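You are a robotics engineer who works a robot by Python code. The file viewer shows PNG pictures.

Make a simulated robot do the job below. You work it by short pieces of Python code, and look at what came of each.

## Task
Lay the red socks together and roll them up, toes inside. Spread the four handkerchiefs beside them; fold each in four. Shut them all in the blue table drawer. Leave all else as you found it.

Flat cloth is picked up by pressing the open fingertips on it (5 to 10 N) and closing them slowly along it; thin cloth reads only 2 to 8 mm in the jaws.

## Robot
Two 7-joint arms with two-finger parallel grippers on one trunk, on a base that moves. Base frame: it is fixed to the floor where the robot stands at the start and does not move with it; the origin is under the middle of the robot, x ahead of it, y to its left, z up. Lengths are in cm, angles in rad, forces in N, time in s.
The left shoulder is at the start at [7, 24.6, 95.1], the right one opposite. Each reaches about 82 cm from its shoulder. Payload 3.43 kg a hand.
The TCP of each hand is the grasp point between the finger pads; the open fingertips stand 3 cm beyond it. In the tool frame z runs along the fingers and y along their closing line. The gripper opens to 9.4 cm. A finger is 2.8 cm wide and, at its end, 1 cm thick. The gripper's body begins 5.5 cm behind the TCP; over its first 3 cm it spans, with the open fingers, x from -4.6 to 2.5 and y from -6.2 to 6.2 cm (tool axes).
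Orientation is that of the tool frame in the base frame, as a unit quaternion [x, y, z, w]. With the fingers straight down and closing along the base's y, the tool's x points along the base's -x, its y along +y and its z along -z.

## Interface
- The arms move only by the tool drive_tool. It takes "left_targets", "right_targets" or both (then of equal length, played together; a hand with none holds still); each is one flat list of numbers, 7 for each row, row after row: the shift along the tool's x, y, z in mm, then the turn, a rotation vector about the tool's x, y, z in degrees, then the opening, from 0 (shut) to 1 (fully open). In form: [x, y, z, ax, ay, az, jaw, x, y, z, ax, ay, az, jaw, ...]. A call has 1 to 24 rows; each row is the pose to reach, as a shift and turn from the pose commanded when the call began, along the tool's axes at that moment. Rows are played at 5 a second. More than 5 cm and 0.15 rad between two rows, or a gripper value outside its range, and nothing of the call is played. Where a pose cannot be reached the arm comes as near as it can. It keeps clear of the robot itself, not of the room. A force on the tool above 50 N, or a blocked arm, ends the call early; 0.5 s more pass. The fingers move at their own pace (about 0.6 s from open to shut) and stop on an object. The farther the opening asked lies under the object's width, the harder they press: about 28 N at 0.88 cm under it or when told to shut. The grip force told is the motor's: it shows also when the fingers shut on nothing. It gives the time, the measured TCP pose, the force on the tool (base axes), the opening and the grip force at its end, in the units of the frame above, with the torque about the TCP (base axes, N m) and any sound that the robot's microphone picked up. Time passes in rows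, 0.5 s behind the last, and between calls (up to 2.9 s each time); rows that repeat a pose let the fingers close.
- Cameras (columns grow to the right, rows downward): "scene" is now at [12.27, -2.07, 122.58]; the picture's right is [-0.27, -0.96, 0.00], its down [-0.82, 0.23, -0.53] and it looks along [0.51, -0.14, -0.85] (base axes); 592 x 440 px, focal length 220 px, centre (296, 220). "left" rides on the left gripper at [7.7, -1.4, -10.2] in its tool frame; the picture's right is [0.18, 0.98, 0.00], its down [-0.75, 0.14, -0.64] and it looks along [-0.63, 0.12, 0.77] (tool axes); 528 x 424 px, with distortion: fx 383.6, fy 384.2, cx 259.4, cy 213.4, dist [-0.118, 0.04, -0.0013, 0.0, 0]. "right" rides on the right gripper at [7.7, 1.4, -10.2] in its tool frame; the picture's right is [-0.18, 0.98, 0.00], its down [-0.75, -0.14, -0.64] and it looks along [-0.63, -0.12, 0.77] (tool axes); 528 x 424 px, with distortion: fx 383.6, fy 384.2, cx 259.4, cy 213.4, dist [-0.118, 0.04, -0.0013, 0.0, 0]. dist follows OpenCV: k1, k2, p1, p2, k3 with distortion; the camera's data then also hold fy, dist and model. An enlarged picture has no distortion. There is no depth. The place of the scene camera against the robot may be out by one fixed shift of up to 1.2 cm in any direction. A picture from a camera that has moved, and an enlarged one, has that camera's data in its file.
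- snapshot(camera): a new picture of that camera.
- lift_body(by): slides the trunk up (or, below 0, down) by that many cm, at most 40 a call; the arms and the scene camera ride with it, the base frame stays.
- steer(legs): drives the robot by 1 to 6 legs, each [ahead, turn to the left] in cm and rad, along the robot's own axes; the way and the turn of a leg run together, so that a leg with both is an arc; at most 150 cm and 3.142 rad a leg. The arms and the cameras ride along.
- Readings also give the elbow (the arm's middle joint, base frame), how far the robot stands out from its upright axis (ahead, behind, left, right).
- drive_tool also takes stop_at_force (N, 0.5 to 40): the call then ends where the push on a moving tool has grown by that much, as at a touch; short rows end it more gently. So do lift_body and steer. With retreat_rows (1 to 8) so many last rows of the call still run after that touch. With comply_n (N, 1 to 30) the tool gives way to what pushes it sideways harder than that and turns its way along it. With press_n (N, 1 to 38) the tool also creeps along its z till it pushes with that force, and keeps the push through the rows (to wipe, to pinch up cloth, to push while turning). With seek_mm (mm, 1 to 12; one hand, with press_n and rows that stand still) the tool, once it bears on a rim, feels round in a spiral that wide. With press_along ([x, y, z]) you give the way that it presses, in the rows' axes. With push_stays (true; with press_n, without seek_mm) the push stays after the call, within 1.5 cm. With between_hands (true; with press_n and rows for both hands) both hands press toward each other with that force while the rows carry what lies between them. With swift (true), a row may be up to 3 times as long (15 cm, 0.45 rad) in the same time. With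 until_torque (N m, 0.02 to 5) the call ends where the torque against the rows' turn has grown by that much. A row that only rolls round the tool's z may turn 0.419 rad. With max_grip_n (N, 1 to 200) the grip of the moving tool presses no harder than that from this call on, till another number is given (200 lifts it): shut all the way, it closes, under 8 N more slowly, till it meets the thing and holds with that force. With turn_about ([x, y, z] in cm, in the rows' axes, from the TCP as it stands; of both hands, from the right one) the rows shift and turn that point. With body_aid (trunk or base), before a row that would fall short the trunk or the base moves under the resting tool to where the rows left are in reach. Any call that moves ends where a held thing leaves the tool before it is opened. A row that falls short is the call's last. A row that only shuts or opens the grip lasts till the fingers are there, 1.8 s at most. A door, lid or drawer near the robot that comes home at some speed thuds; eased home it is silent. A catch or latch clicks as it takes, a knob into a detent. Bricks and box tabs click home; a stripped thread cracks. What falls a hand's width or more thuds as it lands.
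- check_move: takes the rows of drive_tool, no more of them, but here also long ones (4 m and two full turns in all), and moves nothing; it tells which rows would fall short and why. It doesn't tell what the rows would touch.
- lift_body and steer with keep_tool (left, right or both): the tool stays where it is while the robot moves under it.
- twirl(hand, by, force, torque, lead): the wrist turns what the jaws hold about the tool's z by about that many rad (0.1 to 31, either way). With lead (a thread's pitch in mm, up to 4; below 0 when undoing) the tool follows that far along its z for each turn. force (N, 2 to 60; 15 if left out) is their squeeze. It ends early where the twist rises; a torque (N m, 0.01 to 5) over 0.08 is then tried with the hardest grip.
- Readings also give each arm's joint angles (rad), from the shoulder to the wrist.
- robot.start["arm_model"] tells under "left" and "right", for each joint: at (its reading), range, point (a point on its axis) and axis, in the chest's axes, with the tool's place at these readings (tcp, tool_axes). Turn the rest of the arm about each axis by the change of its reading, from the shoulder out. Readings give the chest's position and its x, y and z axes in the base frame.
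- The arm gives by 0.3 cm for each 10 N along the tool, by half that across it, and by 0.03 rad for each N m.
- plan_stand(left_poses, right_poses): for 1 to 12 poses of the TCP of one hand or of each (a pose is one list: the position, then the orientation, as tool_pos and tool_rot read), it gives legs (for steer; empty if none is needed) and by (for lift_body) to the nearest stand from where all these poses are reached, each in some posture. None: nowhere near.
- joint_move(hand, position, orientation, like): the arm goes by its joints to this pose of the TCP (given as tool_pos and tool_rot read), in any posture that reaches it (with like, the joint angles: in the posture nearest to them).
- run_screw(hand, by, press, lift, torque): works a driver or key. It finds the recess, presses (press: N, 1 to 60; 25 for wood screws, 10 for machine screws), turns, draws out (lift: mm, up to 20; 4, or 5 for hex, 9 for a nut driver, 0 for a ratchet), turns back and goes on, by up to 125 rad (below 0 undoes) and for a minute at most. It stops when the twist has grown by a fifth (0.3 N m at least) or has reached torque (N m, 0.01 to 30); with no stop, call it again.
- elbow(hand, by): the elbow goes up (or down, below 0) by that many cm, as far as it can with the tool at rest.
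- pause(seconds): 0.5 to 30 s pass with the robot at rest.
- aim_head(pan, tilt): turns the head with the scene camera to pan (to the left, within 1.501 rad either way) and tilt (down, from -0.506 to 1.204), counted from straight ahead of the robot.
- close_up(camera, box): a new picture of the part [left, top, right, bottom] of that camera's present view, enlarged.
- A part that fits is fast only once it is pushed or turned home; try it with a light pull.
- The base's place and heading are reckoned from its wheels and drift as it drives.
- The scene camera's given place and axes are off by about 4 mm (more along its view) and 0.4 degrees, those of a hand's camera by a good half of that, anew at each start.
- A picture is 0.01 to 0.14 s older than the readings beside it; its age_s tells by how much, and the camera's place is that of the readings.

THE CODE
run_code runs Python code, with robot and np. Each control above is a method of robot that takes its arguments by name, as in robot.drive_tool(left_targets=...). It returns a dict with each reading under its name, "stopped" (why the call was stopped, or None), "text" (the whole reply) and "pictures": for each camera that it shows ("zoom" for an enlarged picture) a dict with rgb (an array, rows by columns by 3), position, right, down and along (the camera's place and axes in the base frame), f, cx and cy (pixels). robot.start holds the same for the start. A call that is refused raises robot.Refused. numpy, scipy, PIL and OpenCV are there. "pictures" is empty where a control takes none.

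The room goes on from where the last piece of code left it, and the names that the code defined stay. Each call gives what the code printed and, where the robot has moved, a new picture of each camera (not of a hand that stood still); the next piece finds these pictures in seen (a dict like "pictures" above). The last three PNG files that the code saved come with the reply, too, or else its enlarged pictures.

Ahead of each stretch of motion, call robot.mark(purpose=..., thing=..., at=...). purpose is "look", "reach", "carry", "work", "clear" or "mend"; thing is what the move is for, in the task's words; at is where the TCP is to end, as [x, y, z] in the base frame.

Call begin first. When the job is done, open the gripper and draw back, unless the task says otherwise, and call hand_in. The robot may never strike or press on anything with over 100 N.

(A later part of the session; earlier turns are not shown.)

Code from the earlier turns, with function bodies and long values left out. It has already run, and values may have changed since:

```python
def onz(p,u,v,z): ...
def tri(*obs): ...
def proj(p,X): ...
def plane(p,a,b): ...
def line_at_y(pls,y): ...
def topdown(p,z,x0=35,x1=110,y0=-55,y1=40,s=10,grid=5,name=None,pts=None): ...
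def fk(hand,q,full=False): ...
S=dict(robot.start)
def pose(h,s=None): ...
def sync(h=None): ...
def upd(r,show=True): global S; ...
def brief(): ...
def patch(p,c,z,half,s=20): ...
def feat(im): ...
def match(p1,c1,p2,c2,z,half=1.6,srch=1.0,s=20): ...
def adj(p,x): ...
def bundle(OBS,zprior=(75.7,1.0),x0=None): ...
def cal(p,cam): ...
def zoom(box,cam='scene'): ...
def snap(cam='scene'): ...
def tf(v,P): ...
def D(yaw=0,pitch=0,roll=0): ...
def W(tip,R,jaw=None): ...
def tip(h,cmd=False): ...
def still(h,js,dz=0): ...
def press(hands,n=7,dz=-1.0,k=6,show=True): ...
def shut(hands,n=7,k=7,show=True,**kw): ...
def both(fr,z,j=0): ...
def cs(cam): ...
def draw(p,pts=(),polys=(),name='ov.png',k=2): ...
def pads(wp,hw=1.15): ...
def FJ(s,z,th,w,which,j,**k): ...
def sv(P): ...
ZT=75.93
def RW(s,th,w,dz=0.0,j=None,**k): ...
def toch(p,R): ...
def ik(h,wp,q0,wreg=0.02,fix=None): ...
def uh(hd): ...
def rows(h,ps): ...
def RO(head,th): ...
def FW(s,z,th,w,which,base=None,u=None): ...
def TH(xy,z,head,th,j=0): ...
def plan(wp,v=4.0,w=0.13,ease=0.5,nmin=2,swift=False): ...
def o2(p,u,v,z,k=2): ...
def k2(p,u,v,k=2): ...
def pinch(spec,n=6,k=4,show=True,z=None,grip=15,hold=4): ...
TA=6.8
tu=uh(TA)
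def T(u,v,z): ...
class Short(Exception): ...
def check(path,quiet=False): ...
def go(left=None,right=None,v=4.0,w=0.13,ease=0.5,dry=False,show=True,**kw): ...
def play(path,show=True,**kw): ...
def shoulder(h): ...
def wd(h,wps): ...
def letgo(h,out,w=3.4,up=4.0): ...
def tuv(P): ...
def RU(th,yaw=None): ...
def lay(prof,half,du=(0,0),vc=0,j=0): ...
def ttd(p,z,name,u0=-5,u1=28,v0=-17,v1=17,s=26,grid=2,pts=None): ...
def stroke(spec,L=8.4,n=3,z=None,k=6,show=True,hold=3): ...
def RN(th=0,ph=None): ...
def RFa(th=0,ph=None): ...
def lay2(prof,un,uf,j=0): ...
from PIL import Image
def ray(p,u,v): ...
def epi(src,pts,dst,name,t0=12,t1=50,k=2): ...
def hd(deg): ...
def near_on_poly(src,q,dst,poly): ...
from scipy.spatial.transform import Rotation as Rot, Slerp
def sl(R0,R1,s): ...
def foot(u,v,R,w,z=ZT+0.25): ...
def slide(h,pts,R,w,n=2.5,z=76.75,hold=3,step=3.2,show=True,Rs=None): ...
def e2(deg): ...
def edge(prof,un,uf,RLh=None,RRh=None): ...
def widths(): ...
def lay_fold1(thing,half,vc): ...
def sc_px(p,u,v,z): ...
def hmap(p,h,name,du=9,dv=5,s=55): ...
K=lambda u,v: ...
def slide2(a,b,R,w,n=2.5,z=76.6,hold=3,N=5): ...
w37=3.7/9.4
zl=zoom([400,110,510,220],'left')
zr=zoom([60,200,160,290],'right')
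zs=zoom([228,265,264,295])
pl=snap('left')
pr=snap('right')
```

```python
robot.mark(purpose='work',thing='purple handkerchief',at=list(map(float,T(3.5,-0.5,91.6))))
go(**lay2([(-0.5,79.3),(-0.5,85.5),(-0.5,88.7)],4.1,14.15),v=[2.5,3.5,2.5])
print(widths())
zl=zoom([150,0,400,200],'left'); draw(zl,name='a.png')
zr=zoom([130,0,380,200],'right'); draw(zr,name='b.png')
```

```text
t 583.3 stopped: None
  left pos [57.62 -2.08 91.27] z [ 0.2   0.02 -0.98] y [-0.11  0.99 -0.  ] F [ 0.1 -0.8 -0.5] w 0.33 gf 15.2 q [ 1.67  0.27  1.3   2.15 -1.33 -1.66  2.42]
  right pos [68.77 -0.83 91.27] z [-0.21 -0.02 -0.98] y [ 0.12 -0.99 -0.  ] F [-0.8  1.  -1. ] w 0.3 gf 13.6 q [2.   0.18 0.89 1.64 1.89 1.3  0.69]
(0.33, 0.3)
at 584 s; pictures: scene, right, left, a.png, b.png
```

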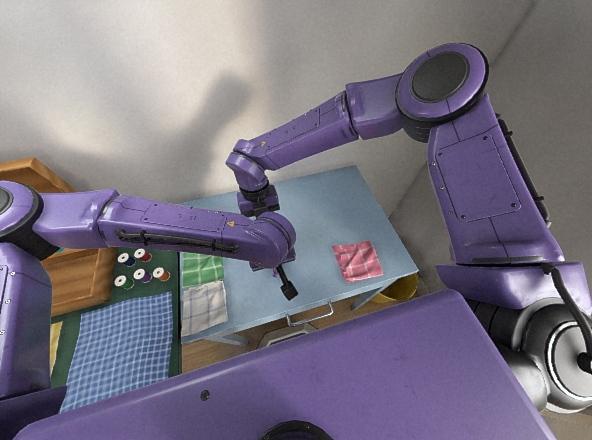

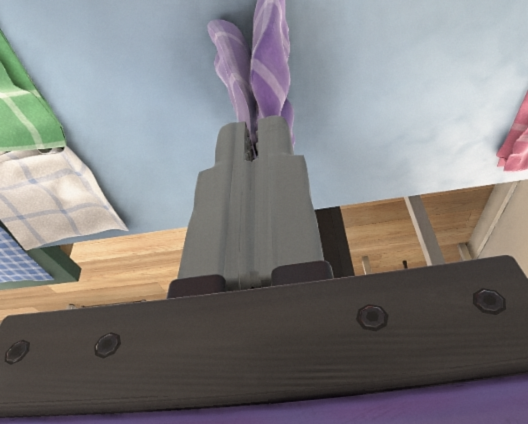

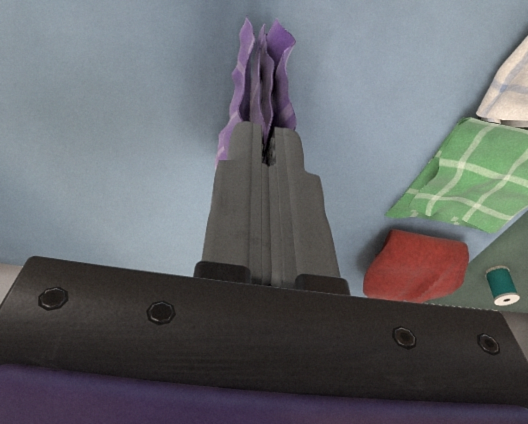

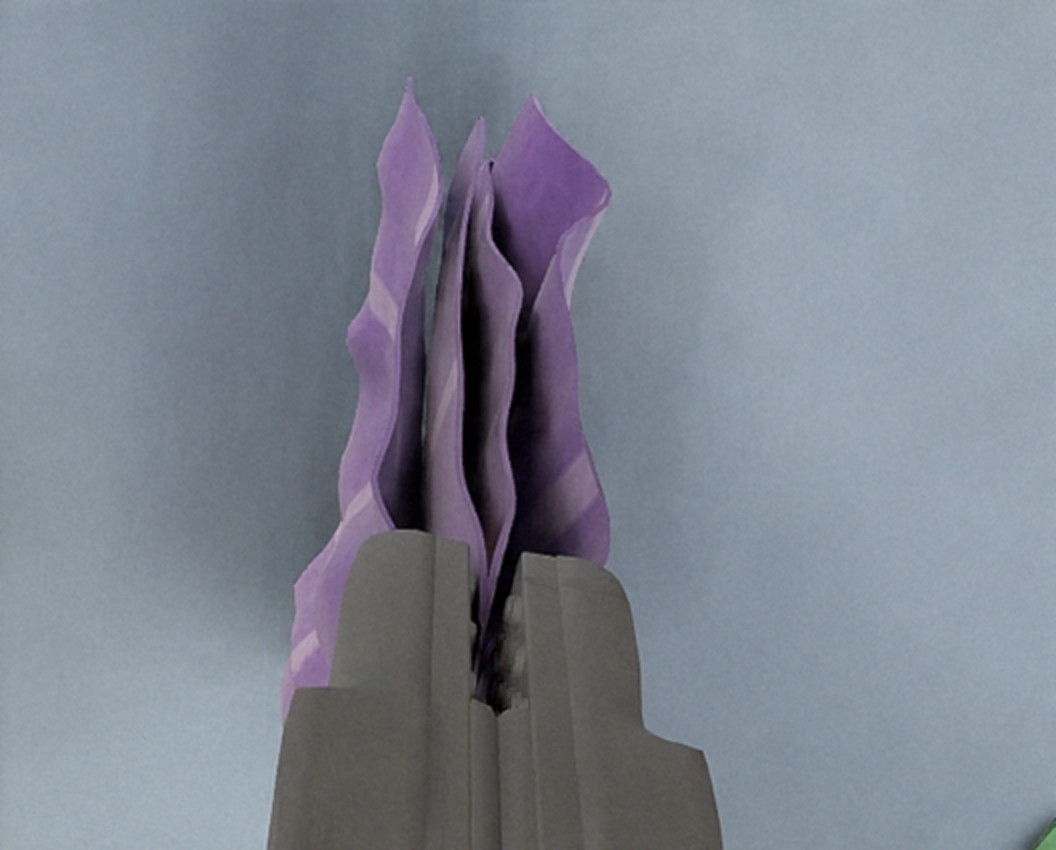

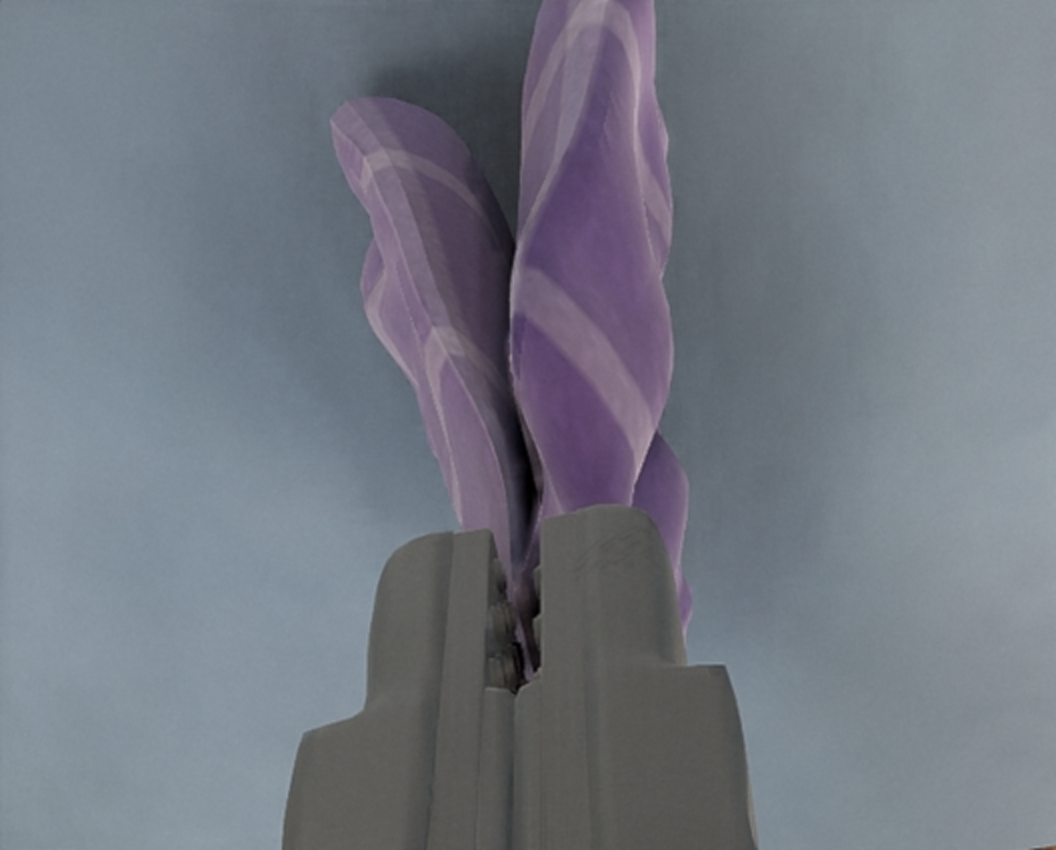

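```python
for h in ('left','right'):
    print(h,[ (np.round(j['range'],2).tolist()) for j in robot.start['arm_model'][h]['joints']] if 'joints' in robot.start['arm_model'][h] else robot.start['arm_model'][h])
def pair(c,ang,z,th=0,j=0,sp=10.05):
    "spine centre c=(u,v); ang: turn about z (0: left hand near, right hand far); th: lean toward the (turned) +v side"
    Rz=Rot.from_euler('z',ang,degrees=True);d=Rz.apply(tu)*sp/2;C=T(c[0],c[1],z)
    return W(C-d,Rz*RN(th),j),W(C+d,Rz*RFa(th),j)
def pairs(lst):
    o=[pair(*a) for a in lst];return dict(left=[a for a,b in o],right=[b for a,b in o])
wp=pairs([((10,0.5),-30,89),((10.5,2),-60,89),((10,3),-90,88.7),((8.6,3),-90,87.2,-5),((4.8,3),-90,85,-8),((0.6,3),-90,81.2,-8),((-2.2,3),-90,78.2,-8),((-3.4,3),-90,77.1,-8)])
print(wd('left',wp['left']),wd('right',wp['right']))
r=go(**wp,v=3,w=0.15,dry=True)
```

```text
left {'at': [2.65133, 0.56077, 0.71052, 1.96821, -0.35989, -1.457, 1.28317], 'range': [[-1.15192, 2.96706], [-0.40143, 2.56563], [-2.56563, 2.56563], [0.03491, 2.51327], [-2.86234, 2.86234], [-2.86234, 2.86234], [-3.00197, 3.00197]], 'point': [[6.99, 17.71, 0.01], [6.99, 24.64, 0.01], [10.45, 29.25, 6.49], [21.0, 38.4, 21.49], [29.61, 31.56, 19.87], [43.55, 15.3, 12.23], [43.54, 15.3, 6.73]], 'axis': [[0.0, -1.0, 0.0001], [-0.8822, 0.0, 0.4708], [-0.3987, -0.5319, -0.7471], [0.3856, 0.6419, -0.6628], [-0.6128, 0.7152, 0.336], [-0.8294, -0.2468, 0.5012], [0.0013, 0.0, 1.0]], 'slides': [False, False, False, False, False, False, False], 'tcp': [43.52, 15.3, -6.77], 'tool_axes': [[-1.0, -0.0013, 0.0013], [-0.0013, 1.0, 0.0], [-0.0013, 0.0, -1.0]]}
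right {'at': [2.69304, 0.8594, 0.44593, 2.1492, 1.68756, 1.36537, -2.73511], 'range': [[-1.15192, 2.96706], [-0.40143, 2.56563], [-2.56563, 2.56563], [0.03491, 2.51327], [-2.86234, 2.86234], [-2.86234, 2.86234], [-3.00197, 3.00197]], 'point': [[6.99, -17.7, 0.01], [6.99, -24.62, 0.01], [9.45, -31.2, 5.12], [18.02, -45.71, 16.76], [27.17, -40.18, 13.75], [41.83, -25.4, 4.59], [41.82, -25.4, -0.91]], 'axis': [[0.0, -1.0, 0.0001], [0.9011, 0.0, -0.4336], [0.2831, -0.7574, 0.5884], [-0.0923, 0.5892, 0.8027], [0.6446, 0.6498, -0.4028], [-0.3396, 0.7975, -0.4987], [-0.0009, 0.0014, -1.0]], 'slides': [False, False, False, False, False, False, False], 'tcp': [41.81, -25.38, -14.41], 'tool_axes': [[-1.0, 0.004, 0.001], [0.004, 1.0, 0.0014], [-0.0009, 0.0014, -1.0]]}
[32.07 32.37 35.2  32.61 29.13 27.56 27.41 27.41] [44.9  41.36 36.56 34.05 30.69 29.16 28.99 28.98]
18 rows: every row is in reach
at 584 s; pictures: scene
```

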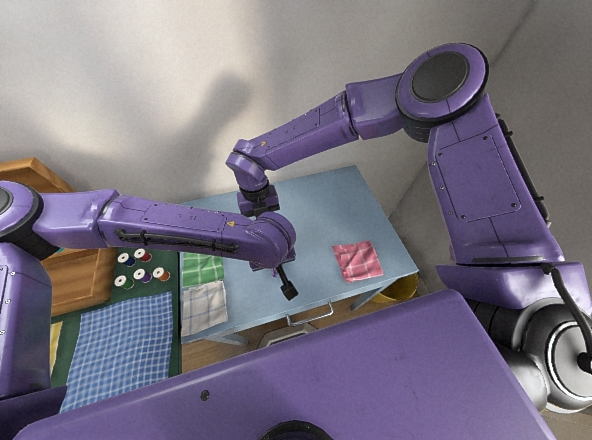

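```python
wp=pairs([((10,0.5),-30,89),((11,2),-60,89),((11.2,3),-88,88.7),((9.8,3),-90,87.2,-6),((5.8,3),-90,85,-10),((1.4,3),-90,81.2,-13),((-1.8,3),-90,78.2,-14),((-3.2,3),-90,77.1,-14)])
print(wd('left',wp['left']),wd('right',wp['right']))
r=go(**wp,v=3,w=0.15,dry=True)
if not r['ok']:
    wp=pairs([((10,0.5),-30,89),((11,2),-60,89),((11.2,3),-88,88.7),((9.8,3),-90,87.2,-5),((5.8,3),-90,85,-8),((1.4,3),-90,81.2,-9),((-1.8,3),-90,78.2,-10),((-3.2,3),-90,77.1,-10)])
    r=go(**wp,v=3,w=0.15,dry=True)
if r['ok']:
    robot.mark(purpose='work',thing='purple handkerchief',at=list(map(float,wp['left'][-1][0])))
    a={h:x[:3] for h,x in wp.items()}
    go(**a,v=3,w=0.14)
    print(widths(),np.linalg.norm(tip('left')-tip('right')))
    zp=zoom([215,215,338,322]); draw(zp,name='a.png')
```

```text
[32.07 32.8  35.98 33.34 29.38 27.01 26.63 26.62] [44.9  41.81 37.91 34.76 30.93 28.63 28.24 28.22]
19 rows: every row is in reach
t 586.5 stopped: None
  left pos [64.01  7.88 91.22] z [ 0.03 -0.21 -0.98] y [ 0.99  0.15 -0.  ] F [ 1.  -0.4 -0.2] w 0.33 gf 14.7 q [ 1.45  0.78  1.5   2.11 -1.24 -1.51  0.24]
  right pos [65.7  -3.34 91.22] z [-0.03  0.2  -0.98] y [-0.99 -0.15  0.  ] F [-0.4  1.9 -0.9] w 0.3 gf 13.6 q [2.21 0.32 0.73 2.03 1.92 0.74 2.53]
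(0.33, 0.3) 10.098434025168116
at 587 s; pictures: scene, right, left, a.png
```

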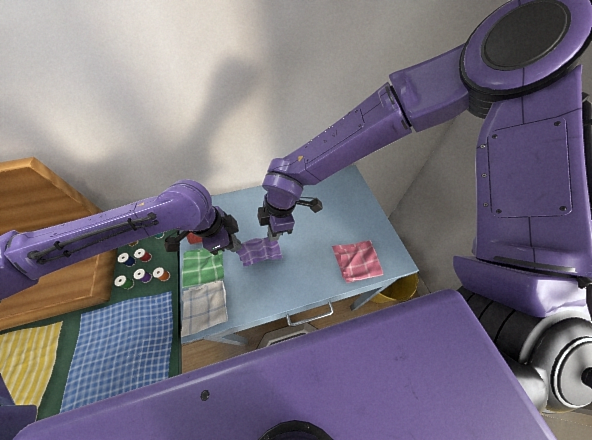

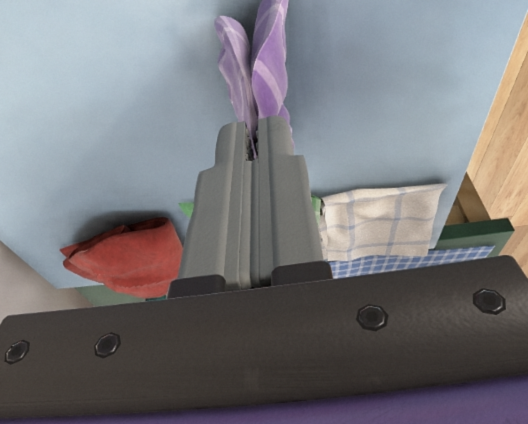

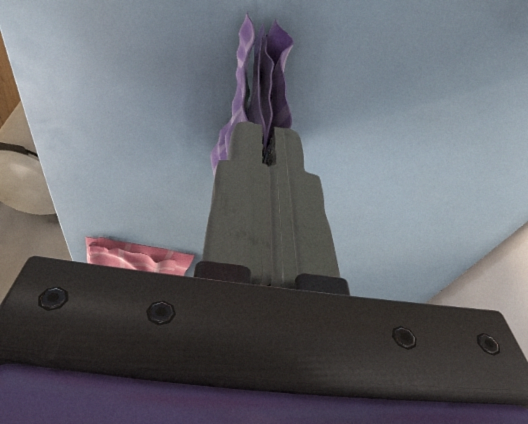

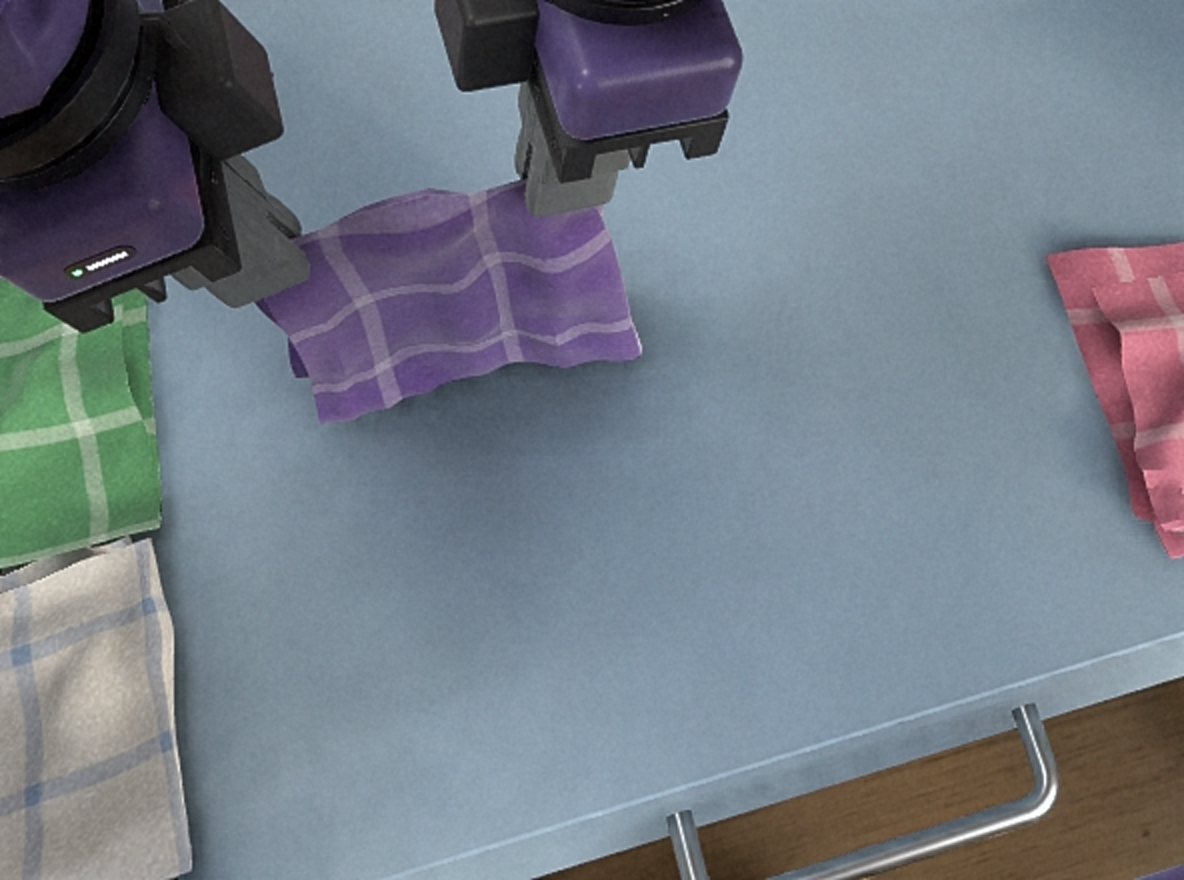

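```python
a=pairs([((9.8,3),-90,87.2,-6,0,10.3),((5.8,3),-90,85,-10,0,10.4),((1.4,3),-90,81.2,-13,0,10.4),((-1.8,3),-90,78.2,-14,0,10.4),((-3.2,3),-90,77.1,-14,0,10.4)])
robot.mark(purpose='work',thing='purple handkerchief',at=list(map(float,a['left'][-1][0])))
go(**a,v=[2.5,3,3,2.5,1.5],w=0.14)
print(widths(),np.linalg.norm(tip('left')-tip('right')))
zp=zoom([215,235,338,332]); draw(zp,name='a.png')
```

```text
t 591.2 stopped: None
  left pos [49.14  6.25 79.69] z [ 0.26 -0.18 -0.95] y [0.96 0.11 0.24] F [ 0.5 -2.7  0.8] w 0.33 gf 15.3 q [ 1.1   0.79  1.16  2.46 -2.23 -1.51  0.73]
  right pos [50.43 -5.31 79.73] z [ 0.21  0.24 -0.95] y [-0.96 -0.12 -0.24] F [0.7 2.5 1.5] w 0.33 gf 15.3 q [ 0.5   0.74  1.67  2.41 -0.22  1.78  2.54]
(0.33, 0.33) 10.38023242514995
at 591 s; pictures: scene, right, left, a.png
```

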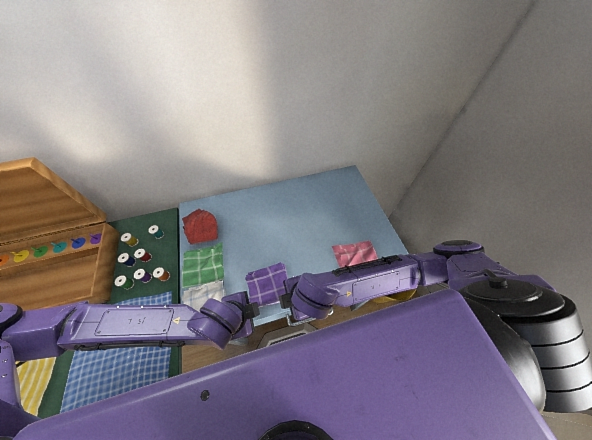

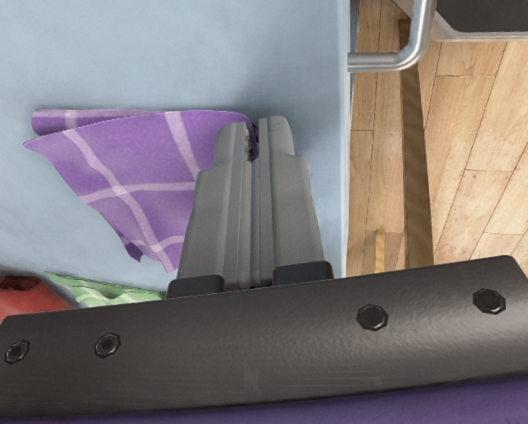

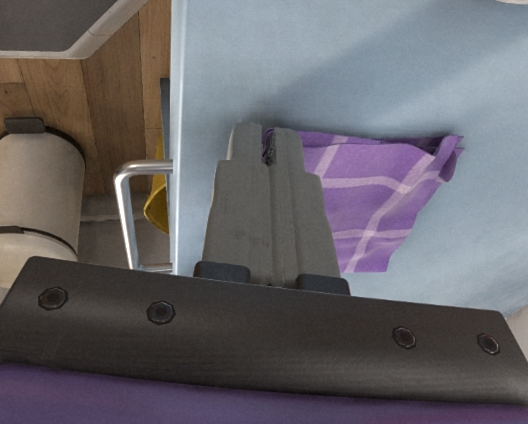

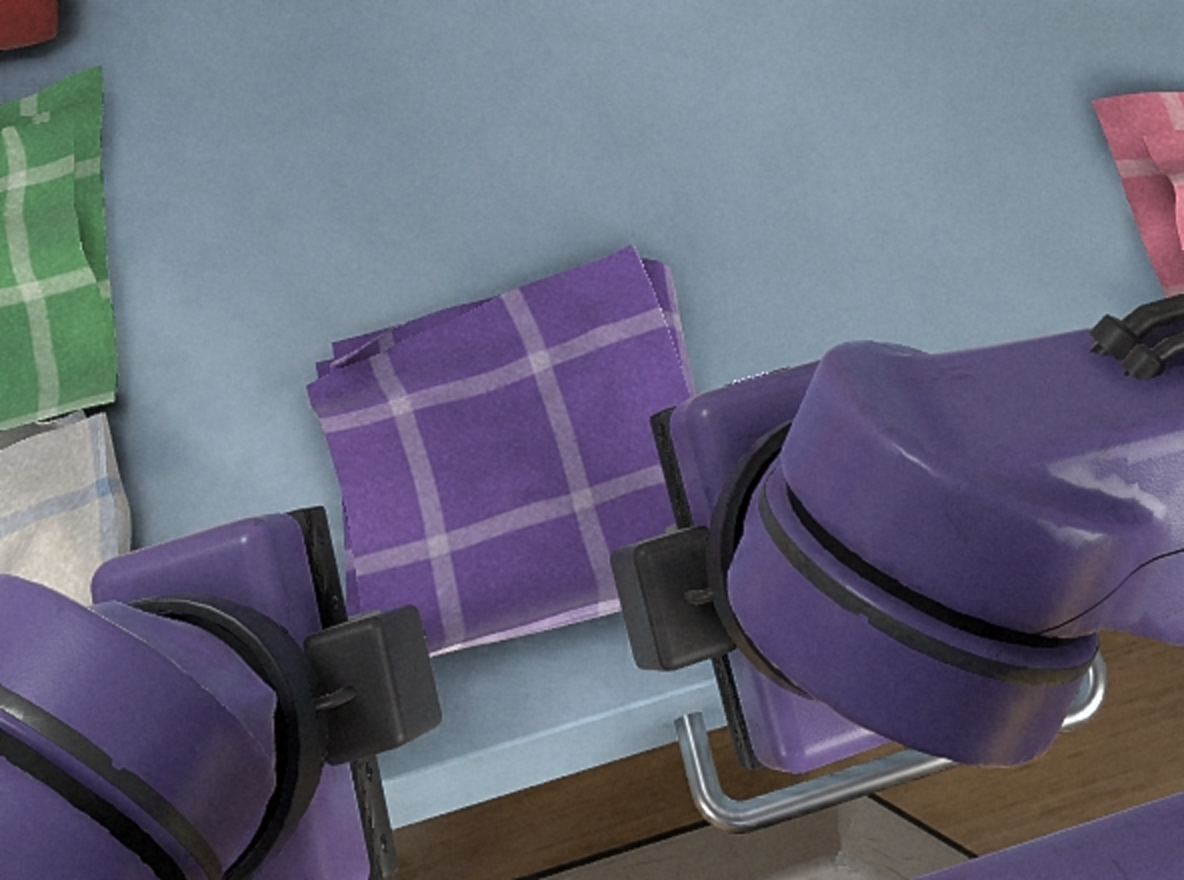

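```python
a=pairs([((-3.5,3),-90,77.45,-12,2.0/9.4,10.4),((-4.6,3),-90,78.05,-9,3.6/9.4,10.4),((-4.8,3),-90,81.3,-1,3.6/9.4,10.6)])
a['left']+=[W(T(4,14,86),D(TA-60,5),5/9.4),W(T(15,19,89),D(TA-25,8),7/9.4)]
a['right']+=[W(T(0,-9,85),D(TA-225,4),3.6/9.4),W(T(5,-15,84),D(TA-160,0),3.6/9.4)]
print(wd('left',a['left']),wd('right',a['right']))
robot.mark(purpose='clear',thing='purple handkerchief',at=list(map(float,a['left'][-1][0])))
go(**a,v=[1,1,2.5,4,4],w=0.15)
zp=zoom([215,235,338,332]); draw(zp,name='a.png')
pr=snap('right'); draw(pr,name='b.png')
pl=snap('left'); draw(pl,name='c.png')
```

```text
[26.41 25.87 25.37 28.37 35.04] [28.02 27.51 27.06 28.18 30.12]
t 595.3 stopped: None
  left pos [66.32 18.81 91.62] z [ 0.13 -0.04 -0.99] y [ 0.31  0.95 -0.  ] F [ 0.  -0.8 -0.6] w 7.03 gf 0.2 q [ 1.51  1.02  1.45  2.15 -1.31 -1.6   1.2 ]
  right pos [ 60.83 -16.39  86.72] z [-0.   -0.01 -1.  ] y [ 0.45 -0.89  0.01] F [-0.3  1.3 -1.1] w 3.55 gf 0.1 q [1.16 1.03 1.6  2.33 0.64 1.8  0.4 ]
at 595 s; pictures: scene, right, left, a.png, b.png, c.png
```

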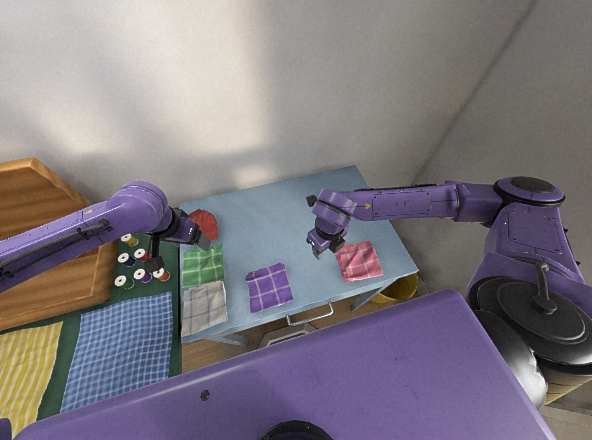

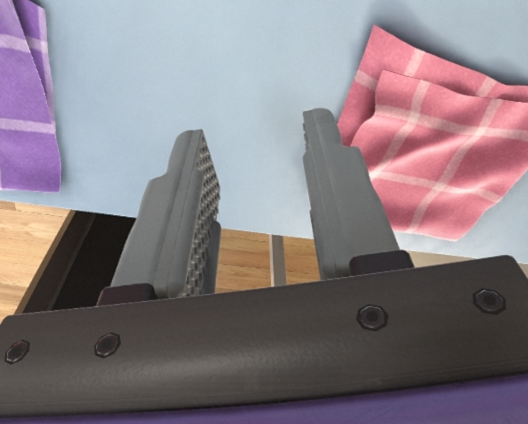

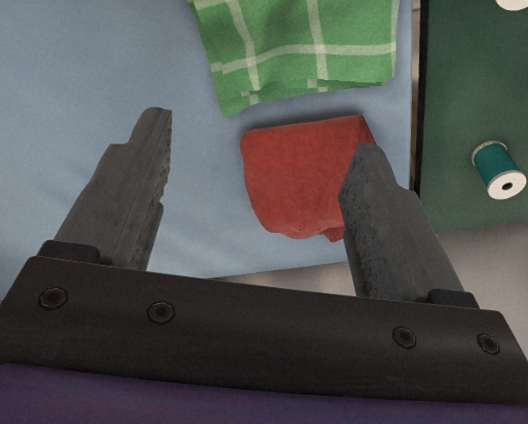

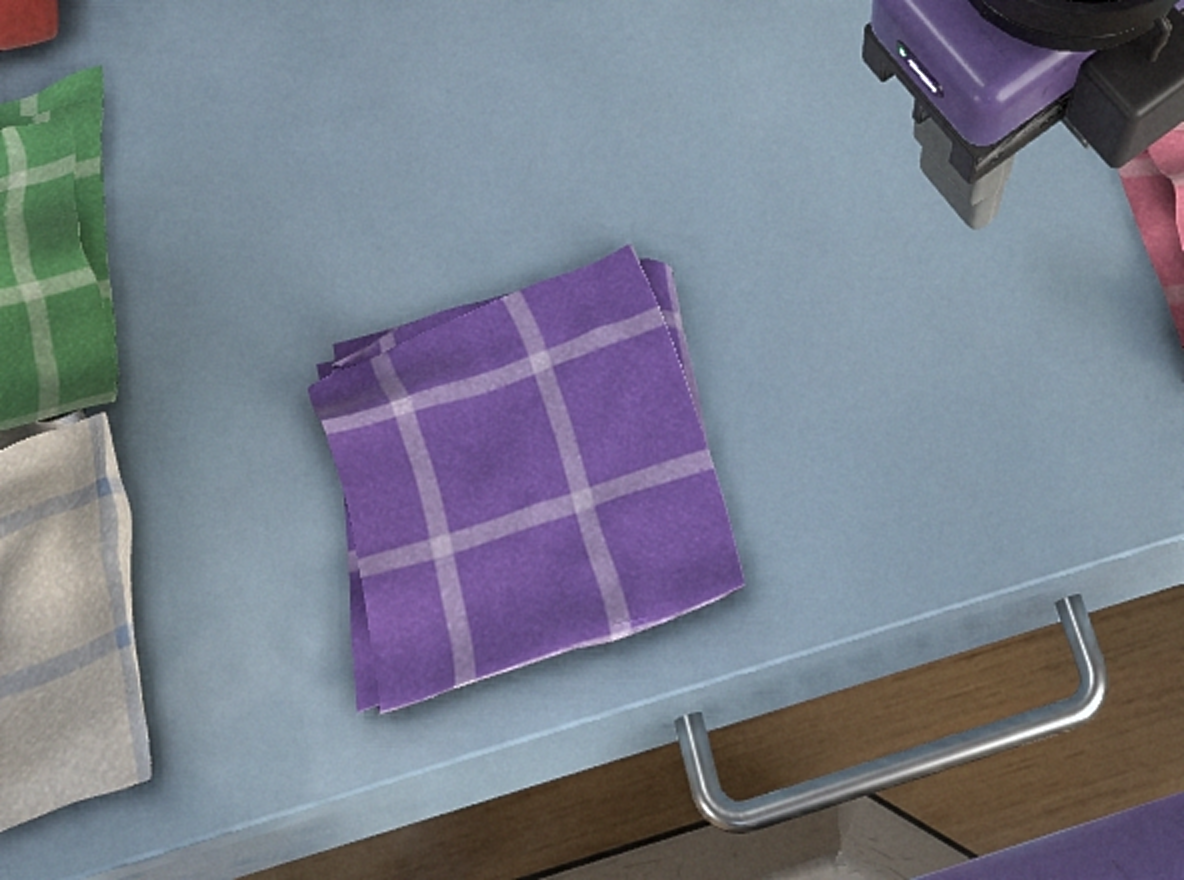

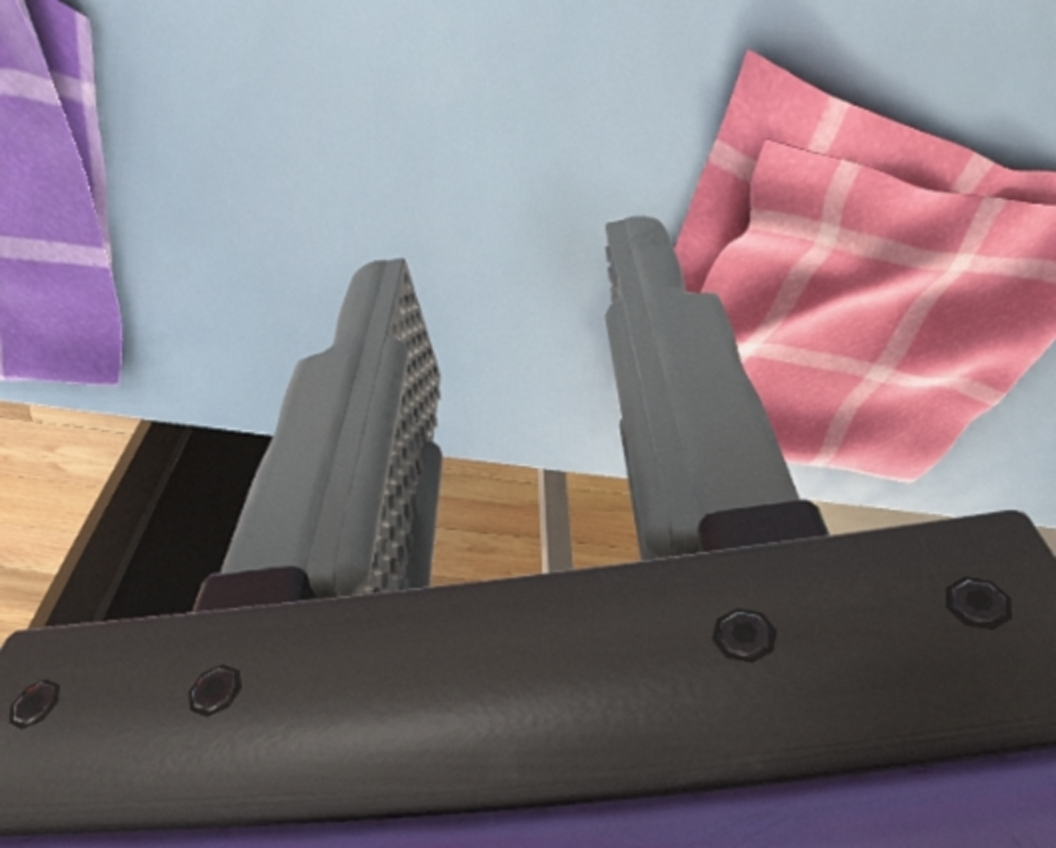

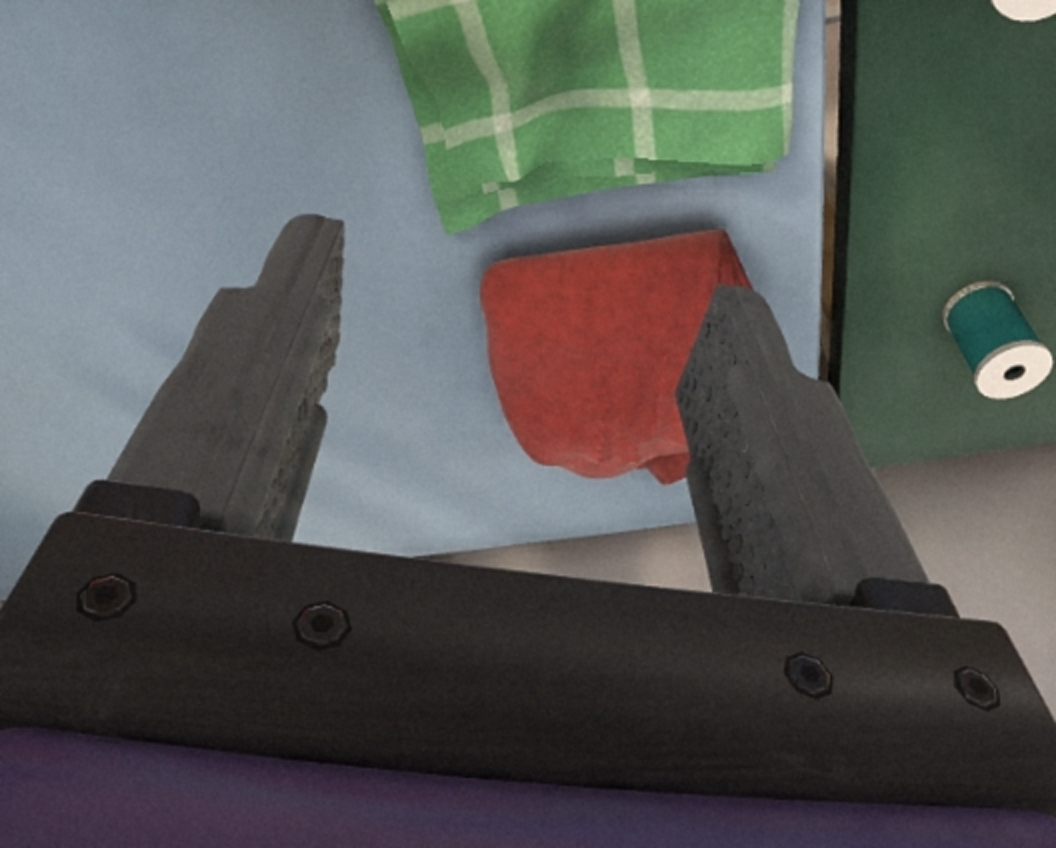

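```python
zr=zoom([330,0,480,150],'right'); draw(zr,name='a.png')
zs=zoom([175,200,225,250]); draw(zs,name='b.png')
zl=zoom([225,100,400,255],'left'); draw(zl,name='c.png')
print({k:v for k,v in S.items() if k not in('text',) and not k.startswith(('left_','right_'))})
print(S['text'])
```

```text
{'stopped': None, 'clock': 595.3, 'trunk travel left (down, up)': [-74.5, 9.5], 'robot x, y, heading': [25.13, -3.64, 0.116], 'stands out': [48.0, 27.0, 54.0, 54.0], 'chest position': [25.03, -3.73, 116.48], 'chest axes': [[0.9936, 0.1131, 0.0], [-0.1131, 0.9936, -0.0002], [-0.0001, 0.0002, 1.0]], 'head pan, tilt': [-0.276, 1.018], 'pictures': {'scene': {'position': array([ 12.27,  -2.07, 122.58]), 'right': array([-0.27, -0.96,  0.  ]), 'down': array([-0.82,  0.23, -0.53]), 'along': array([ 0.51, -0.14, -0.85]), 'f': 219.6, 'cx': 296.0, 'cy': 220.0, 'age_s': 0.076, 'rgb': array([[[236, 236, 223],
        [227, 223, 211],
        [227, 220, 212],
        ...,
        [125, 118, 115],
        [129, 123, 118],
        [127, 119, 115]],

       [[224, 220, 208],
        [226, 220, 209],
        [226, 220, 211],
        ...,
        [124, 118, 114],
        [127, 121, 115],
        [125, 119, 116]],

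       [[224, 220, 210],
        [224, 218, 209],
        [226, 221, 210],
        ...,
        [120, 115, 111],
        [123, 116, 112],
        [124, 117, 113]],

       ...,

       [[ 50,  45,  42],
        [ 53,  46,  43],
        [ 57,  50,  46],
        ...,
        [245, 240, 217],
        [242, 236, 210],
        [237, 231, 200]],

       [[ 42,  39,  35],
        [ 49,  45,  42],
        [ 58,  53,  48],
        ...,
        [247, 246, 225],
        [246, 244, 221],
        [246, 241, 217]],

       [[ 38,  32,  28],
        [ 44,  39,  36],
        [ 41,  37,  33],
        ...,
        [246, 246, 228],
        [249, 249, 227],
        [248, 245, 221]]], shape=(440, 592, 3), dtype=uint8)}, 'right': {'position': array([ 34.2 , -23.83,  90.96]), 'right': array([0.19, 0.98, 0.  ]), 'down': array([ 0.75, -0.14,  0.64]), 'along': array([ 0.63, -0.12, -0.77]), 'f': 383.6, 'cx': 259.4, 'cy': 213.4, 'fy': 384.2, 'dist': array([-0.12,  0.04, -0.  ,  0.  ,  0.  ]), 'model': 'radial', 'age_s': 0.072, 'rgb': array([[[ 71,  51,  35],
        [ 72,  53,  36],
        [ 74,  55,  38],
        ...,
        [133, 104,  75],
        [131, 102,  73],
        [129,  98,  69]],

       [[ 72,  53,  35],
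        [ 71,  52,  35],
        [ 73,  54,  36],
        ...,
        [128,  98,  70],
        [125,  96,  68],
        [126,  95,  68]],

       [[ 72,  52,  35],
        [ 72,  53,  35],
        [ 73,  54,  36],
        ...,
        [128,  97,  70],
        [126,  96,  69],
        [129,  99,  72]],

       ...,

       [[ 80,  63,  91],
        [ 78,  61,  91],
        [ 79,  62,  91],
        ...,
        [ 99,  78, 121],
        [ 99,  78, 121],
        [ 99,  78, 121]],

       [[ 85,  67,  97],
        [ 84,  66,  97],
        [ 86,  68,  98],
        ...,
        [100,  79, 123],
        [103,  81, 125],
        [100,  79, 123]],

       [[ 89,  71, 103],
        [ 89,  72, 102],
        [ 91,  72, 104],
        ...,
        [ 99,  80, 124],
        [100,  79, 123],
        [100,  78, 122]]], shape=(424, 528, 3), dtype=uint8)}, 'left': {'position': array([35.87, 13.82, 98.48]), 'right': array([-0.19,  0.98,  0.  ]), 'down': array([0.76, 0.14, 0.64]), 'along': array([ 0.63,  0.12, -0.77]), 'f': 383.6, 'cx': 259.4, 'cy': 213.4, 'fy': 384.2, 'dist': array([-0.12,  0.04, -0.  ,  0.  ,  0.  ]), 'model': 'radial', 'age_s': 0.077, 'rgb': array([[[ 95,  71,  44],
        [ 97,  71,  45],
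        [ 96,  72,  46],
        ...,
        [ 78, 105, 157],
        [ 77, 105, 153],
        [ 77, 108, 154]],

       [[ 90,  67,  41],
        [ 91,  66,  42],
        [ 94,  69,  45],
        ...,
        [ 80, 110, 160],
        [ 80, 108, 159],
        [ 79, 109, 159]],

       [[ 89,  66,  40],
        [ 89,  65,  41],
        [ 90,  66,  41],
        ...,
        [ 87, 119, 168],
        [ 83, 114, 162],
        [ 79, 109, 158]],

       ...,

       [[118,  91, 139],
        [121,  94, 142],
        [124,  95, 143],
        ...,
        [ 80,  63,  92],
        [ 79,  62,  89],
        [ 81,  64,  90]],

       [[118,  91, 138],
        [121,  93, 140],
        [122,  95, 141],
        ...,
        [ 82,  64,  92],
        [ 79,  60,  90],
        [ 80,  61,  89]],

       [[124,  98, 143],
        [123,  98, 143],
        [122,  96, 142],
        ...,
        [ 83,  64,  94],
        [ 79,  60,  92],
        [ 80,  61,  93]]], shape=(424, 528, 3), dtype=uint8)}}, 'arm_model': {'left': {'at': [2.65133, 0.56077, 0.71052, 1.96821, -0.35989, -1.457, 1.28317], 'range': [[-1.15192, 2.96706], [-0.40143, 2.56563], [-2.56563, 2.56563], [0.03491, 2.51327], [-2.86234, 2.86234], [-2.86234, 2.86234], [-3.00197, 3.00197]], 'point': [[6.99, 17.71, 0.01], [6.99, 24.64, 0.01], [10.45, 29.25, 6.49], [21.0, 38.4, 21.49], [29.61, 31.56, 19.87], [43.55, 15.3, 12.23], [43.54, 15.3, 6.73]], 'axis': [[0.0, -1.0, 0.0001], [-0.8822, 0.0, 0.4708], [-0.3987, -0.5319, -0.7471], [0.3856, 0.6419, -0.6628], [-0.6128, 0.7152, 0.336], [-0.8294, -0.2468, 0.5012], [0.0013, 0.0, 1.0]], 'slides': [False, False, False, False, False, False, False], 'tcp': [43.52, 15.3, -6.77], 'tool_axes': [[-1.0, -0.0013, 0.0013], [-0.0013, 1.0, 0.0], [-0.0013, 0.0, -1.0]]}, 'right': {'at': [2.69304, 0.8594, 0.44593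, 2.1492, 1.68756, 1.36537, -2.73511], 'range': [[-1.15192, 2.96706], [-0.40143, 2.56563], [-2.56563, 2.56563], [0.03491, 2.51327], [-2.86234, 2.86234], [-2.86234, 2.86234], [-3.00197, 3.00197]], 'point': [[6.99, -17.7, 0.01], [6.99, -24.62, 0.01], [9.45, -31.2, 5.12], [18.02, -45.71, 16.76], [27.17, -40.18, 13.75], [41.83, -25.4, 4.59], [41.82, -25.4, -0.91]], 'axis': [[0.0, -1.0, 0.0001], [0.9011, 0.0, -0.4336], [0.2831, -0.7574, 0.5884], [-0.0923, 0.5892, 0.8027], [0.6446, 0.6498, -0.4028], [-0.3396, 0.7975, -0.4987], [-0.0009, 0.0014, -1.0]], 'slides': [False, False, False, False, False, False, False], 'tcp': [41.81, -25.38, -14.41], 'tool_axes': [[-1.0, 0.004, 0.001], [0.004, 1.0, 0.0014], [-0.0009, 0.0014, -1.0]]}}, "left joints allow a turn about the tool's z of": [4.189, -1.745], "right joints allow a turn about the tool's z of": [3.491, -3.665], 'right hand out of reach, approached as far as the arm can': 'row 2 (row 2: joint 4 at its end (1 is at the shoulder); short by 1.8 cm and 0.087 rad)'}
clock: 595.3
left_tool_pos: [66.32, 18.81, 91.62]
left_tool_rot: [0.158, 0.985, -0.012, 0.067]
left_force: [0.0, -0.8, -0.6]
left_wrist_torque: [0.08, 0.03, 0.01]
left_grip_width: 7.03
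left_finger_force: 0.2
left_joint angles: [1.511, 1.016, 1.447, 2.145, -1.307, -1.597, 1.199]
left_elbow: [44.2, 46.4, 115.1]
right_tool_pos: [60.83, -16.39, 86.72]
right_tool_rot: [0.973, 0.232, -0.001, 0.003]
right_force: [-0.3, 1.3, -1.1]
right_wrist_torque: [-0.18, -0.01, 0.01]
right_grip_width: 3.55
right_finger_force: 0.1
right_joint angles: [1.164, 1.031, 1.6, 2.332, 0.637, 1.798, 0.396]
right_elbow: [53.3, -48.8, 109.7]
left joints allow a turn about the tool's z of: [4.189, -1.745]
right joints allow a turn about the tool's z of: [3.491, -3.665]
trunk travel left (down, up): [-74.5, 9.5]
robot x, y, heading: [25.13, -3.64, 0.116]
stands out: [48.0, 27.0, 54.0, 54.0]
chest position: [25.03, -3.73, 116.48]
chest axes: [[0.9936, 0.1131, 0.0], [-0.1131, 0.9936, -0.0002], [-0.0001, 0.0002, 1.0]]
head pan, tilt: [-0.276, 1.018]
at 595 s; pictures: a.png, b.png, c.png
```

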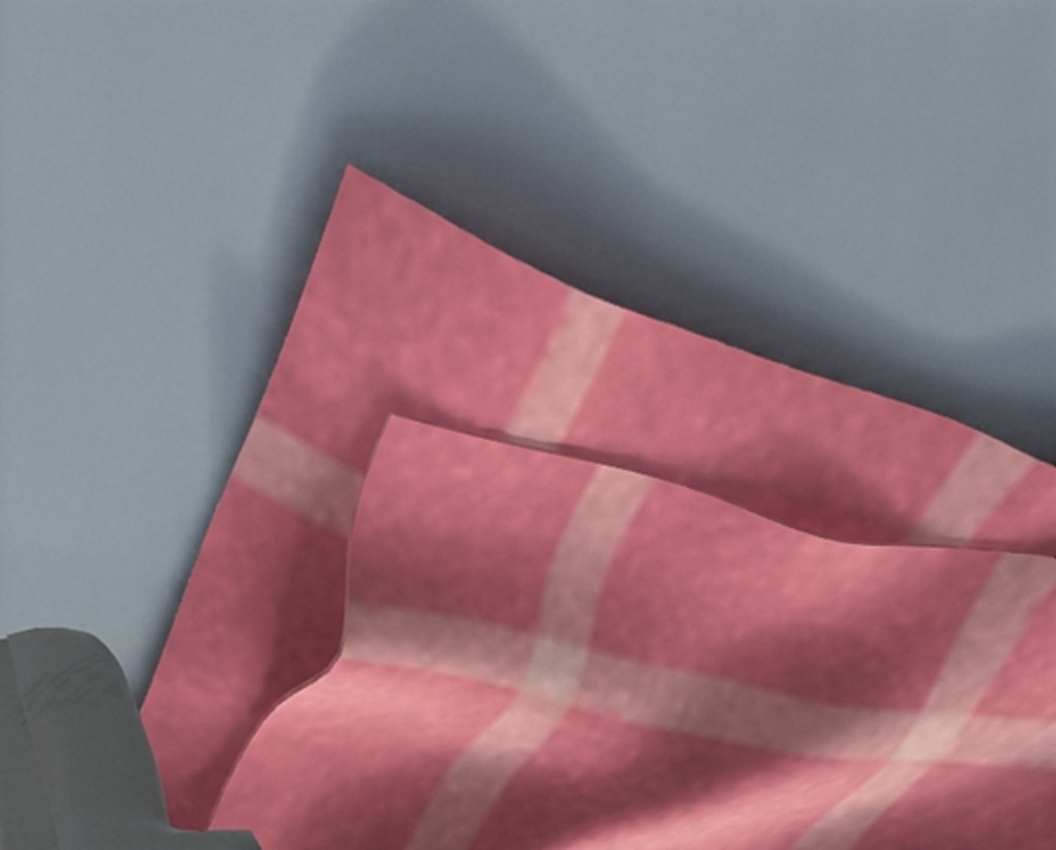

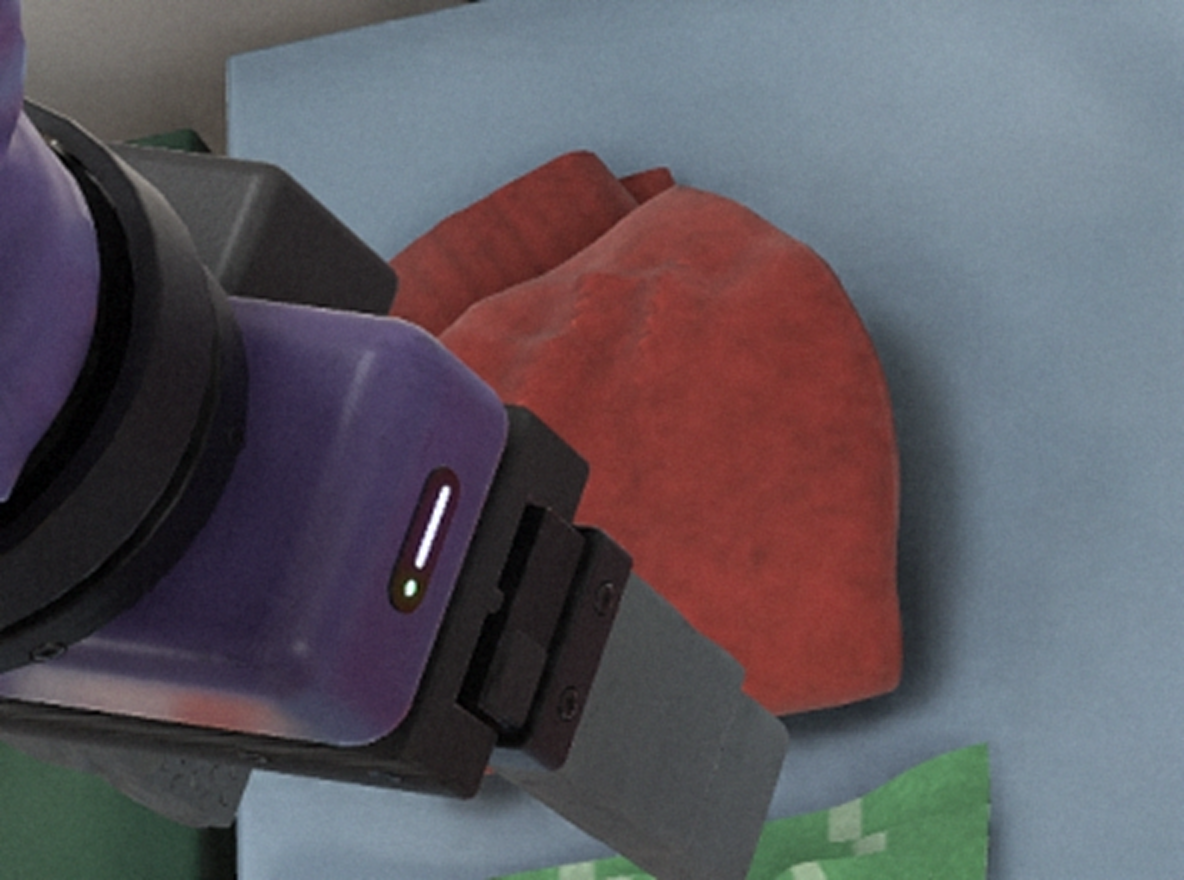

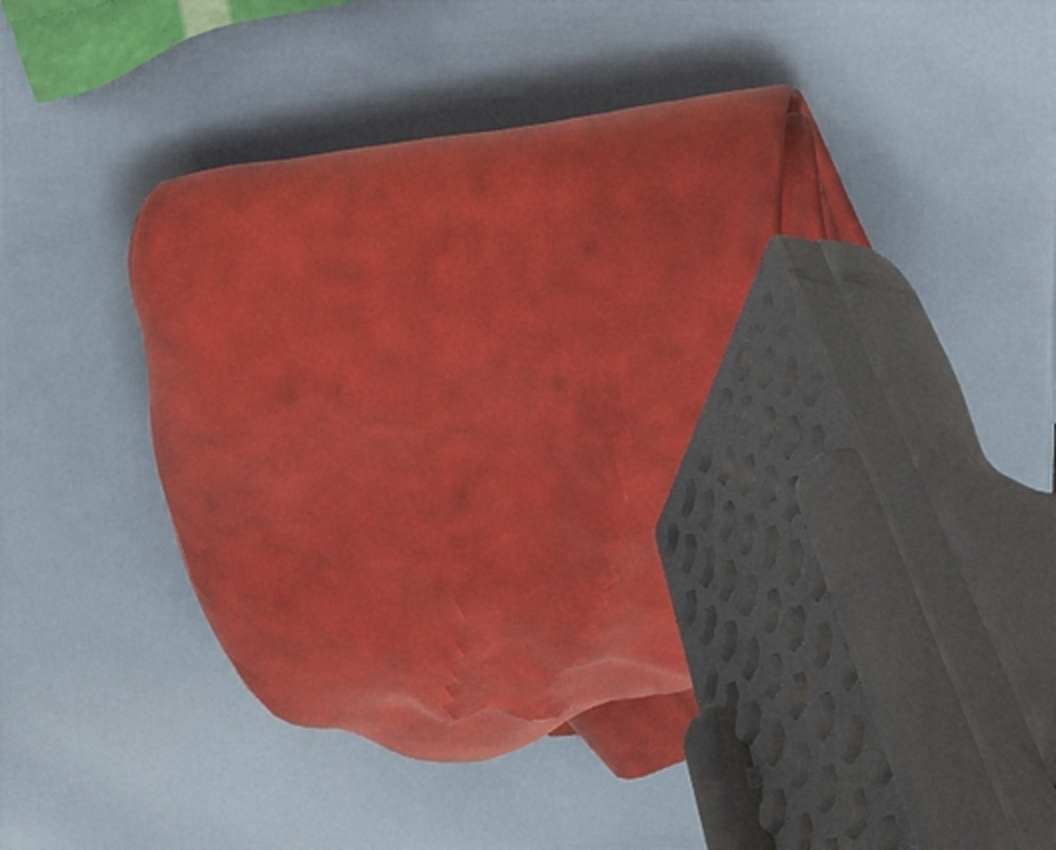

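```python
S.pop('pictures',None); S.pop('arm_model',None)
ref0=zoom([165,155,425,345])
robot.mark(purpose='reach',thing='blue table drawer',at=list(map(float,pose('right')[0]-18*tu)))
r=robot.steer(legs=[[-18,0]]); upd(r); sync()
print(S['robot x, y, heading'],S['chest position'])
p=snap('scene'); draw(p,name='a.png')
ref1=zoom([165,105,425,335])
A=ttd(ref0,ZT,None,u0=-14,u1=44,v0=-48,v1=34,s=12,grid=0);B=ttd(ref1,ZT,'b.png',u0=-14,u1=44,v0=-48,v1=34,s=12,grid=4)
Image.fromarray((A/2+B/2).astype(np.uint8)).save('c.png')
```

```text
t 597.2 stopped: None
  left pos [48.57 16.59 91.67] z [ 0.13 -0.05 -0.99] y [ 0.32  0.95 -0.  ] F [ 0.  -0.2 -0.1] w 7.03 gf 0.0 q [ 1.51  1.02  1.45  2.15 -1.31 -1.6   1.2 ]
  right pos [ 42.9  -18.56  86.77] z [ 0.   -0.01 -1.  ] y [ 0.45 -0.9   0.01] F [ 0.2  1.1 -0.6] w 3.55 gf 0.0 q [1.16 1.03 1.6  2.33 0.64 1.8  0.4 ]
[7.26, -5.48, 0.109] [7.15, -5.78, 116.48]
at 597 s; pictures: scene, right, left, a.png, b.png, c.png
```

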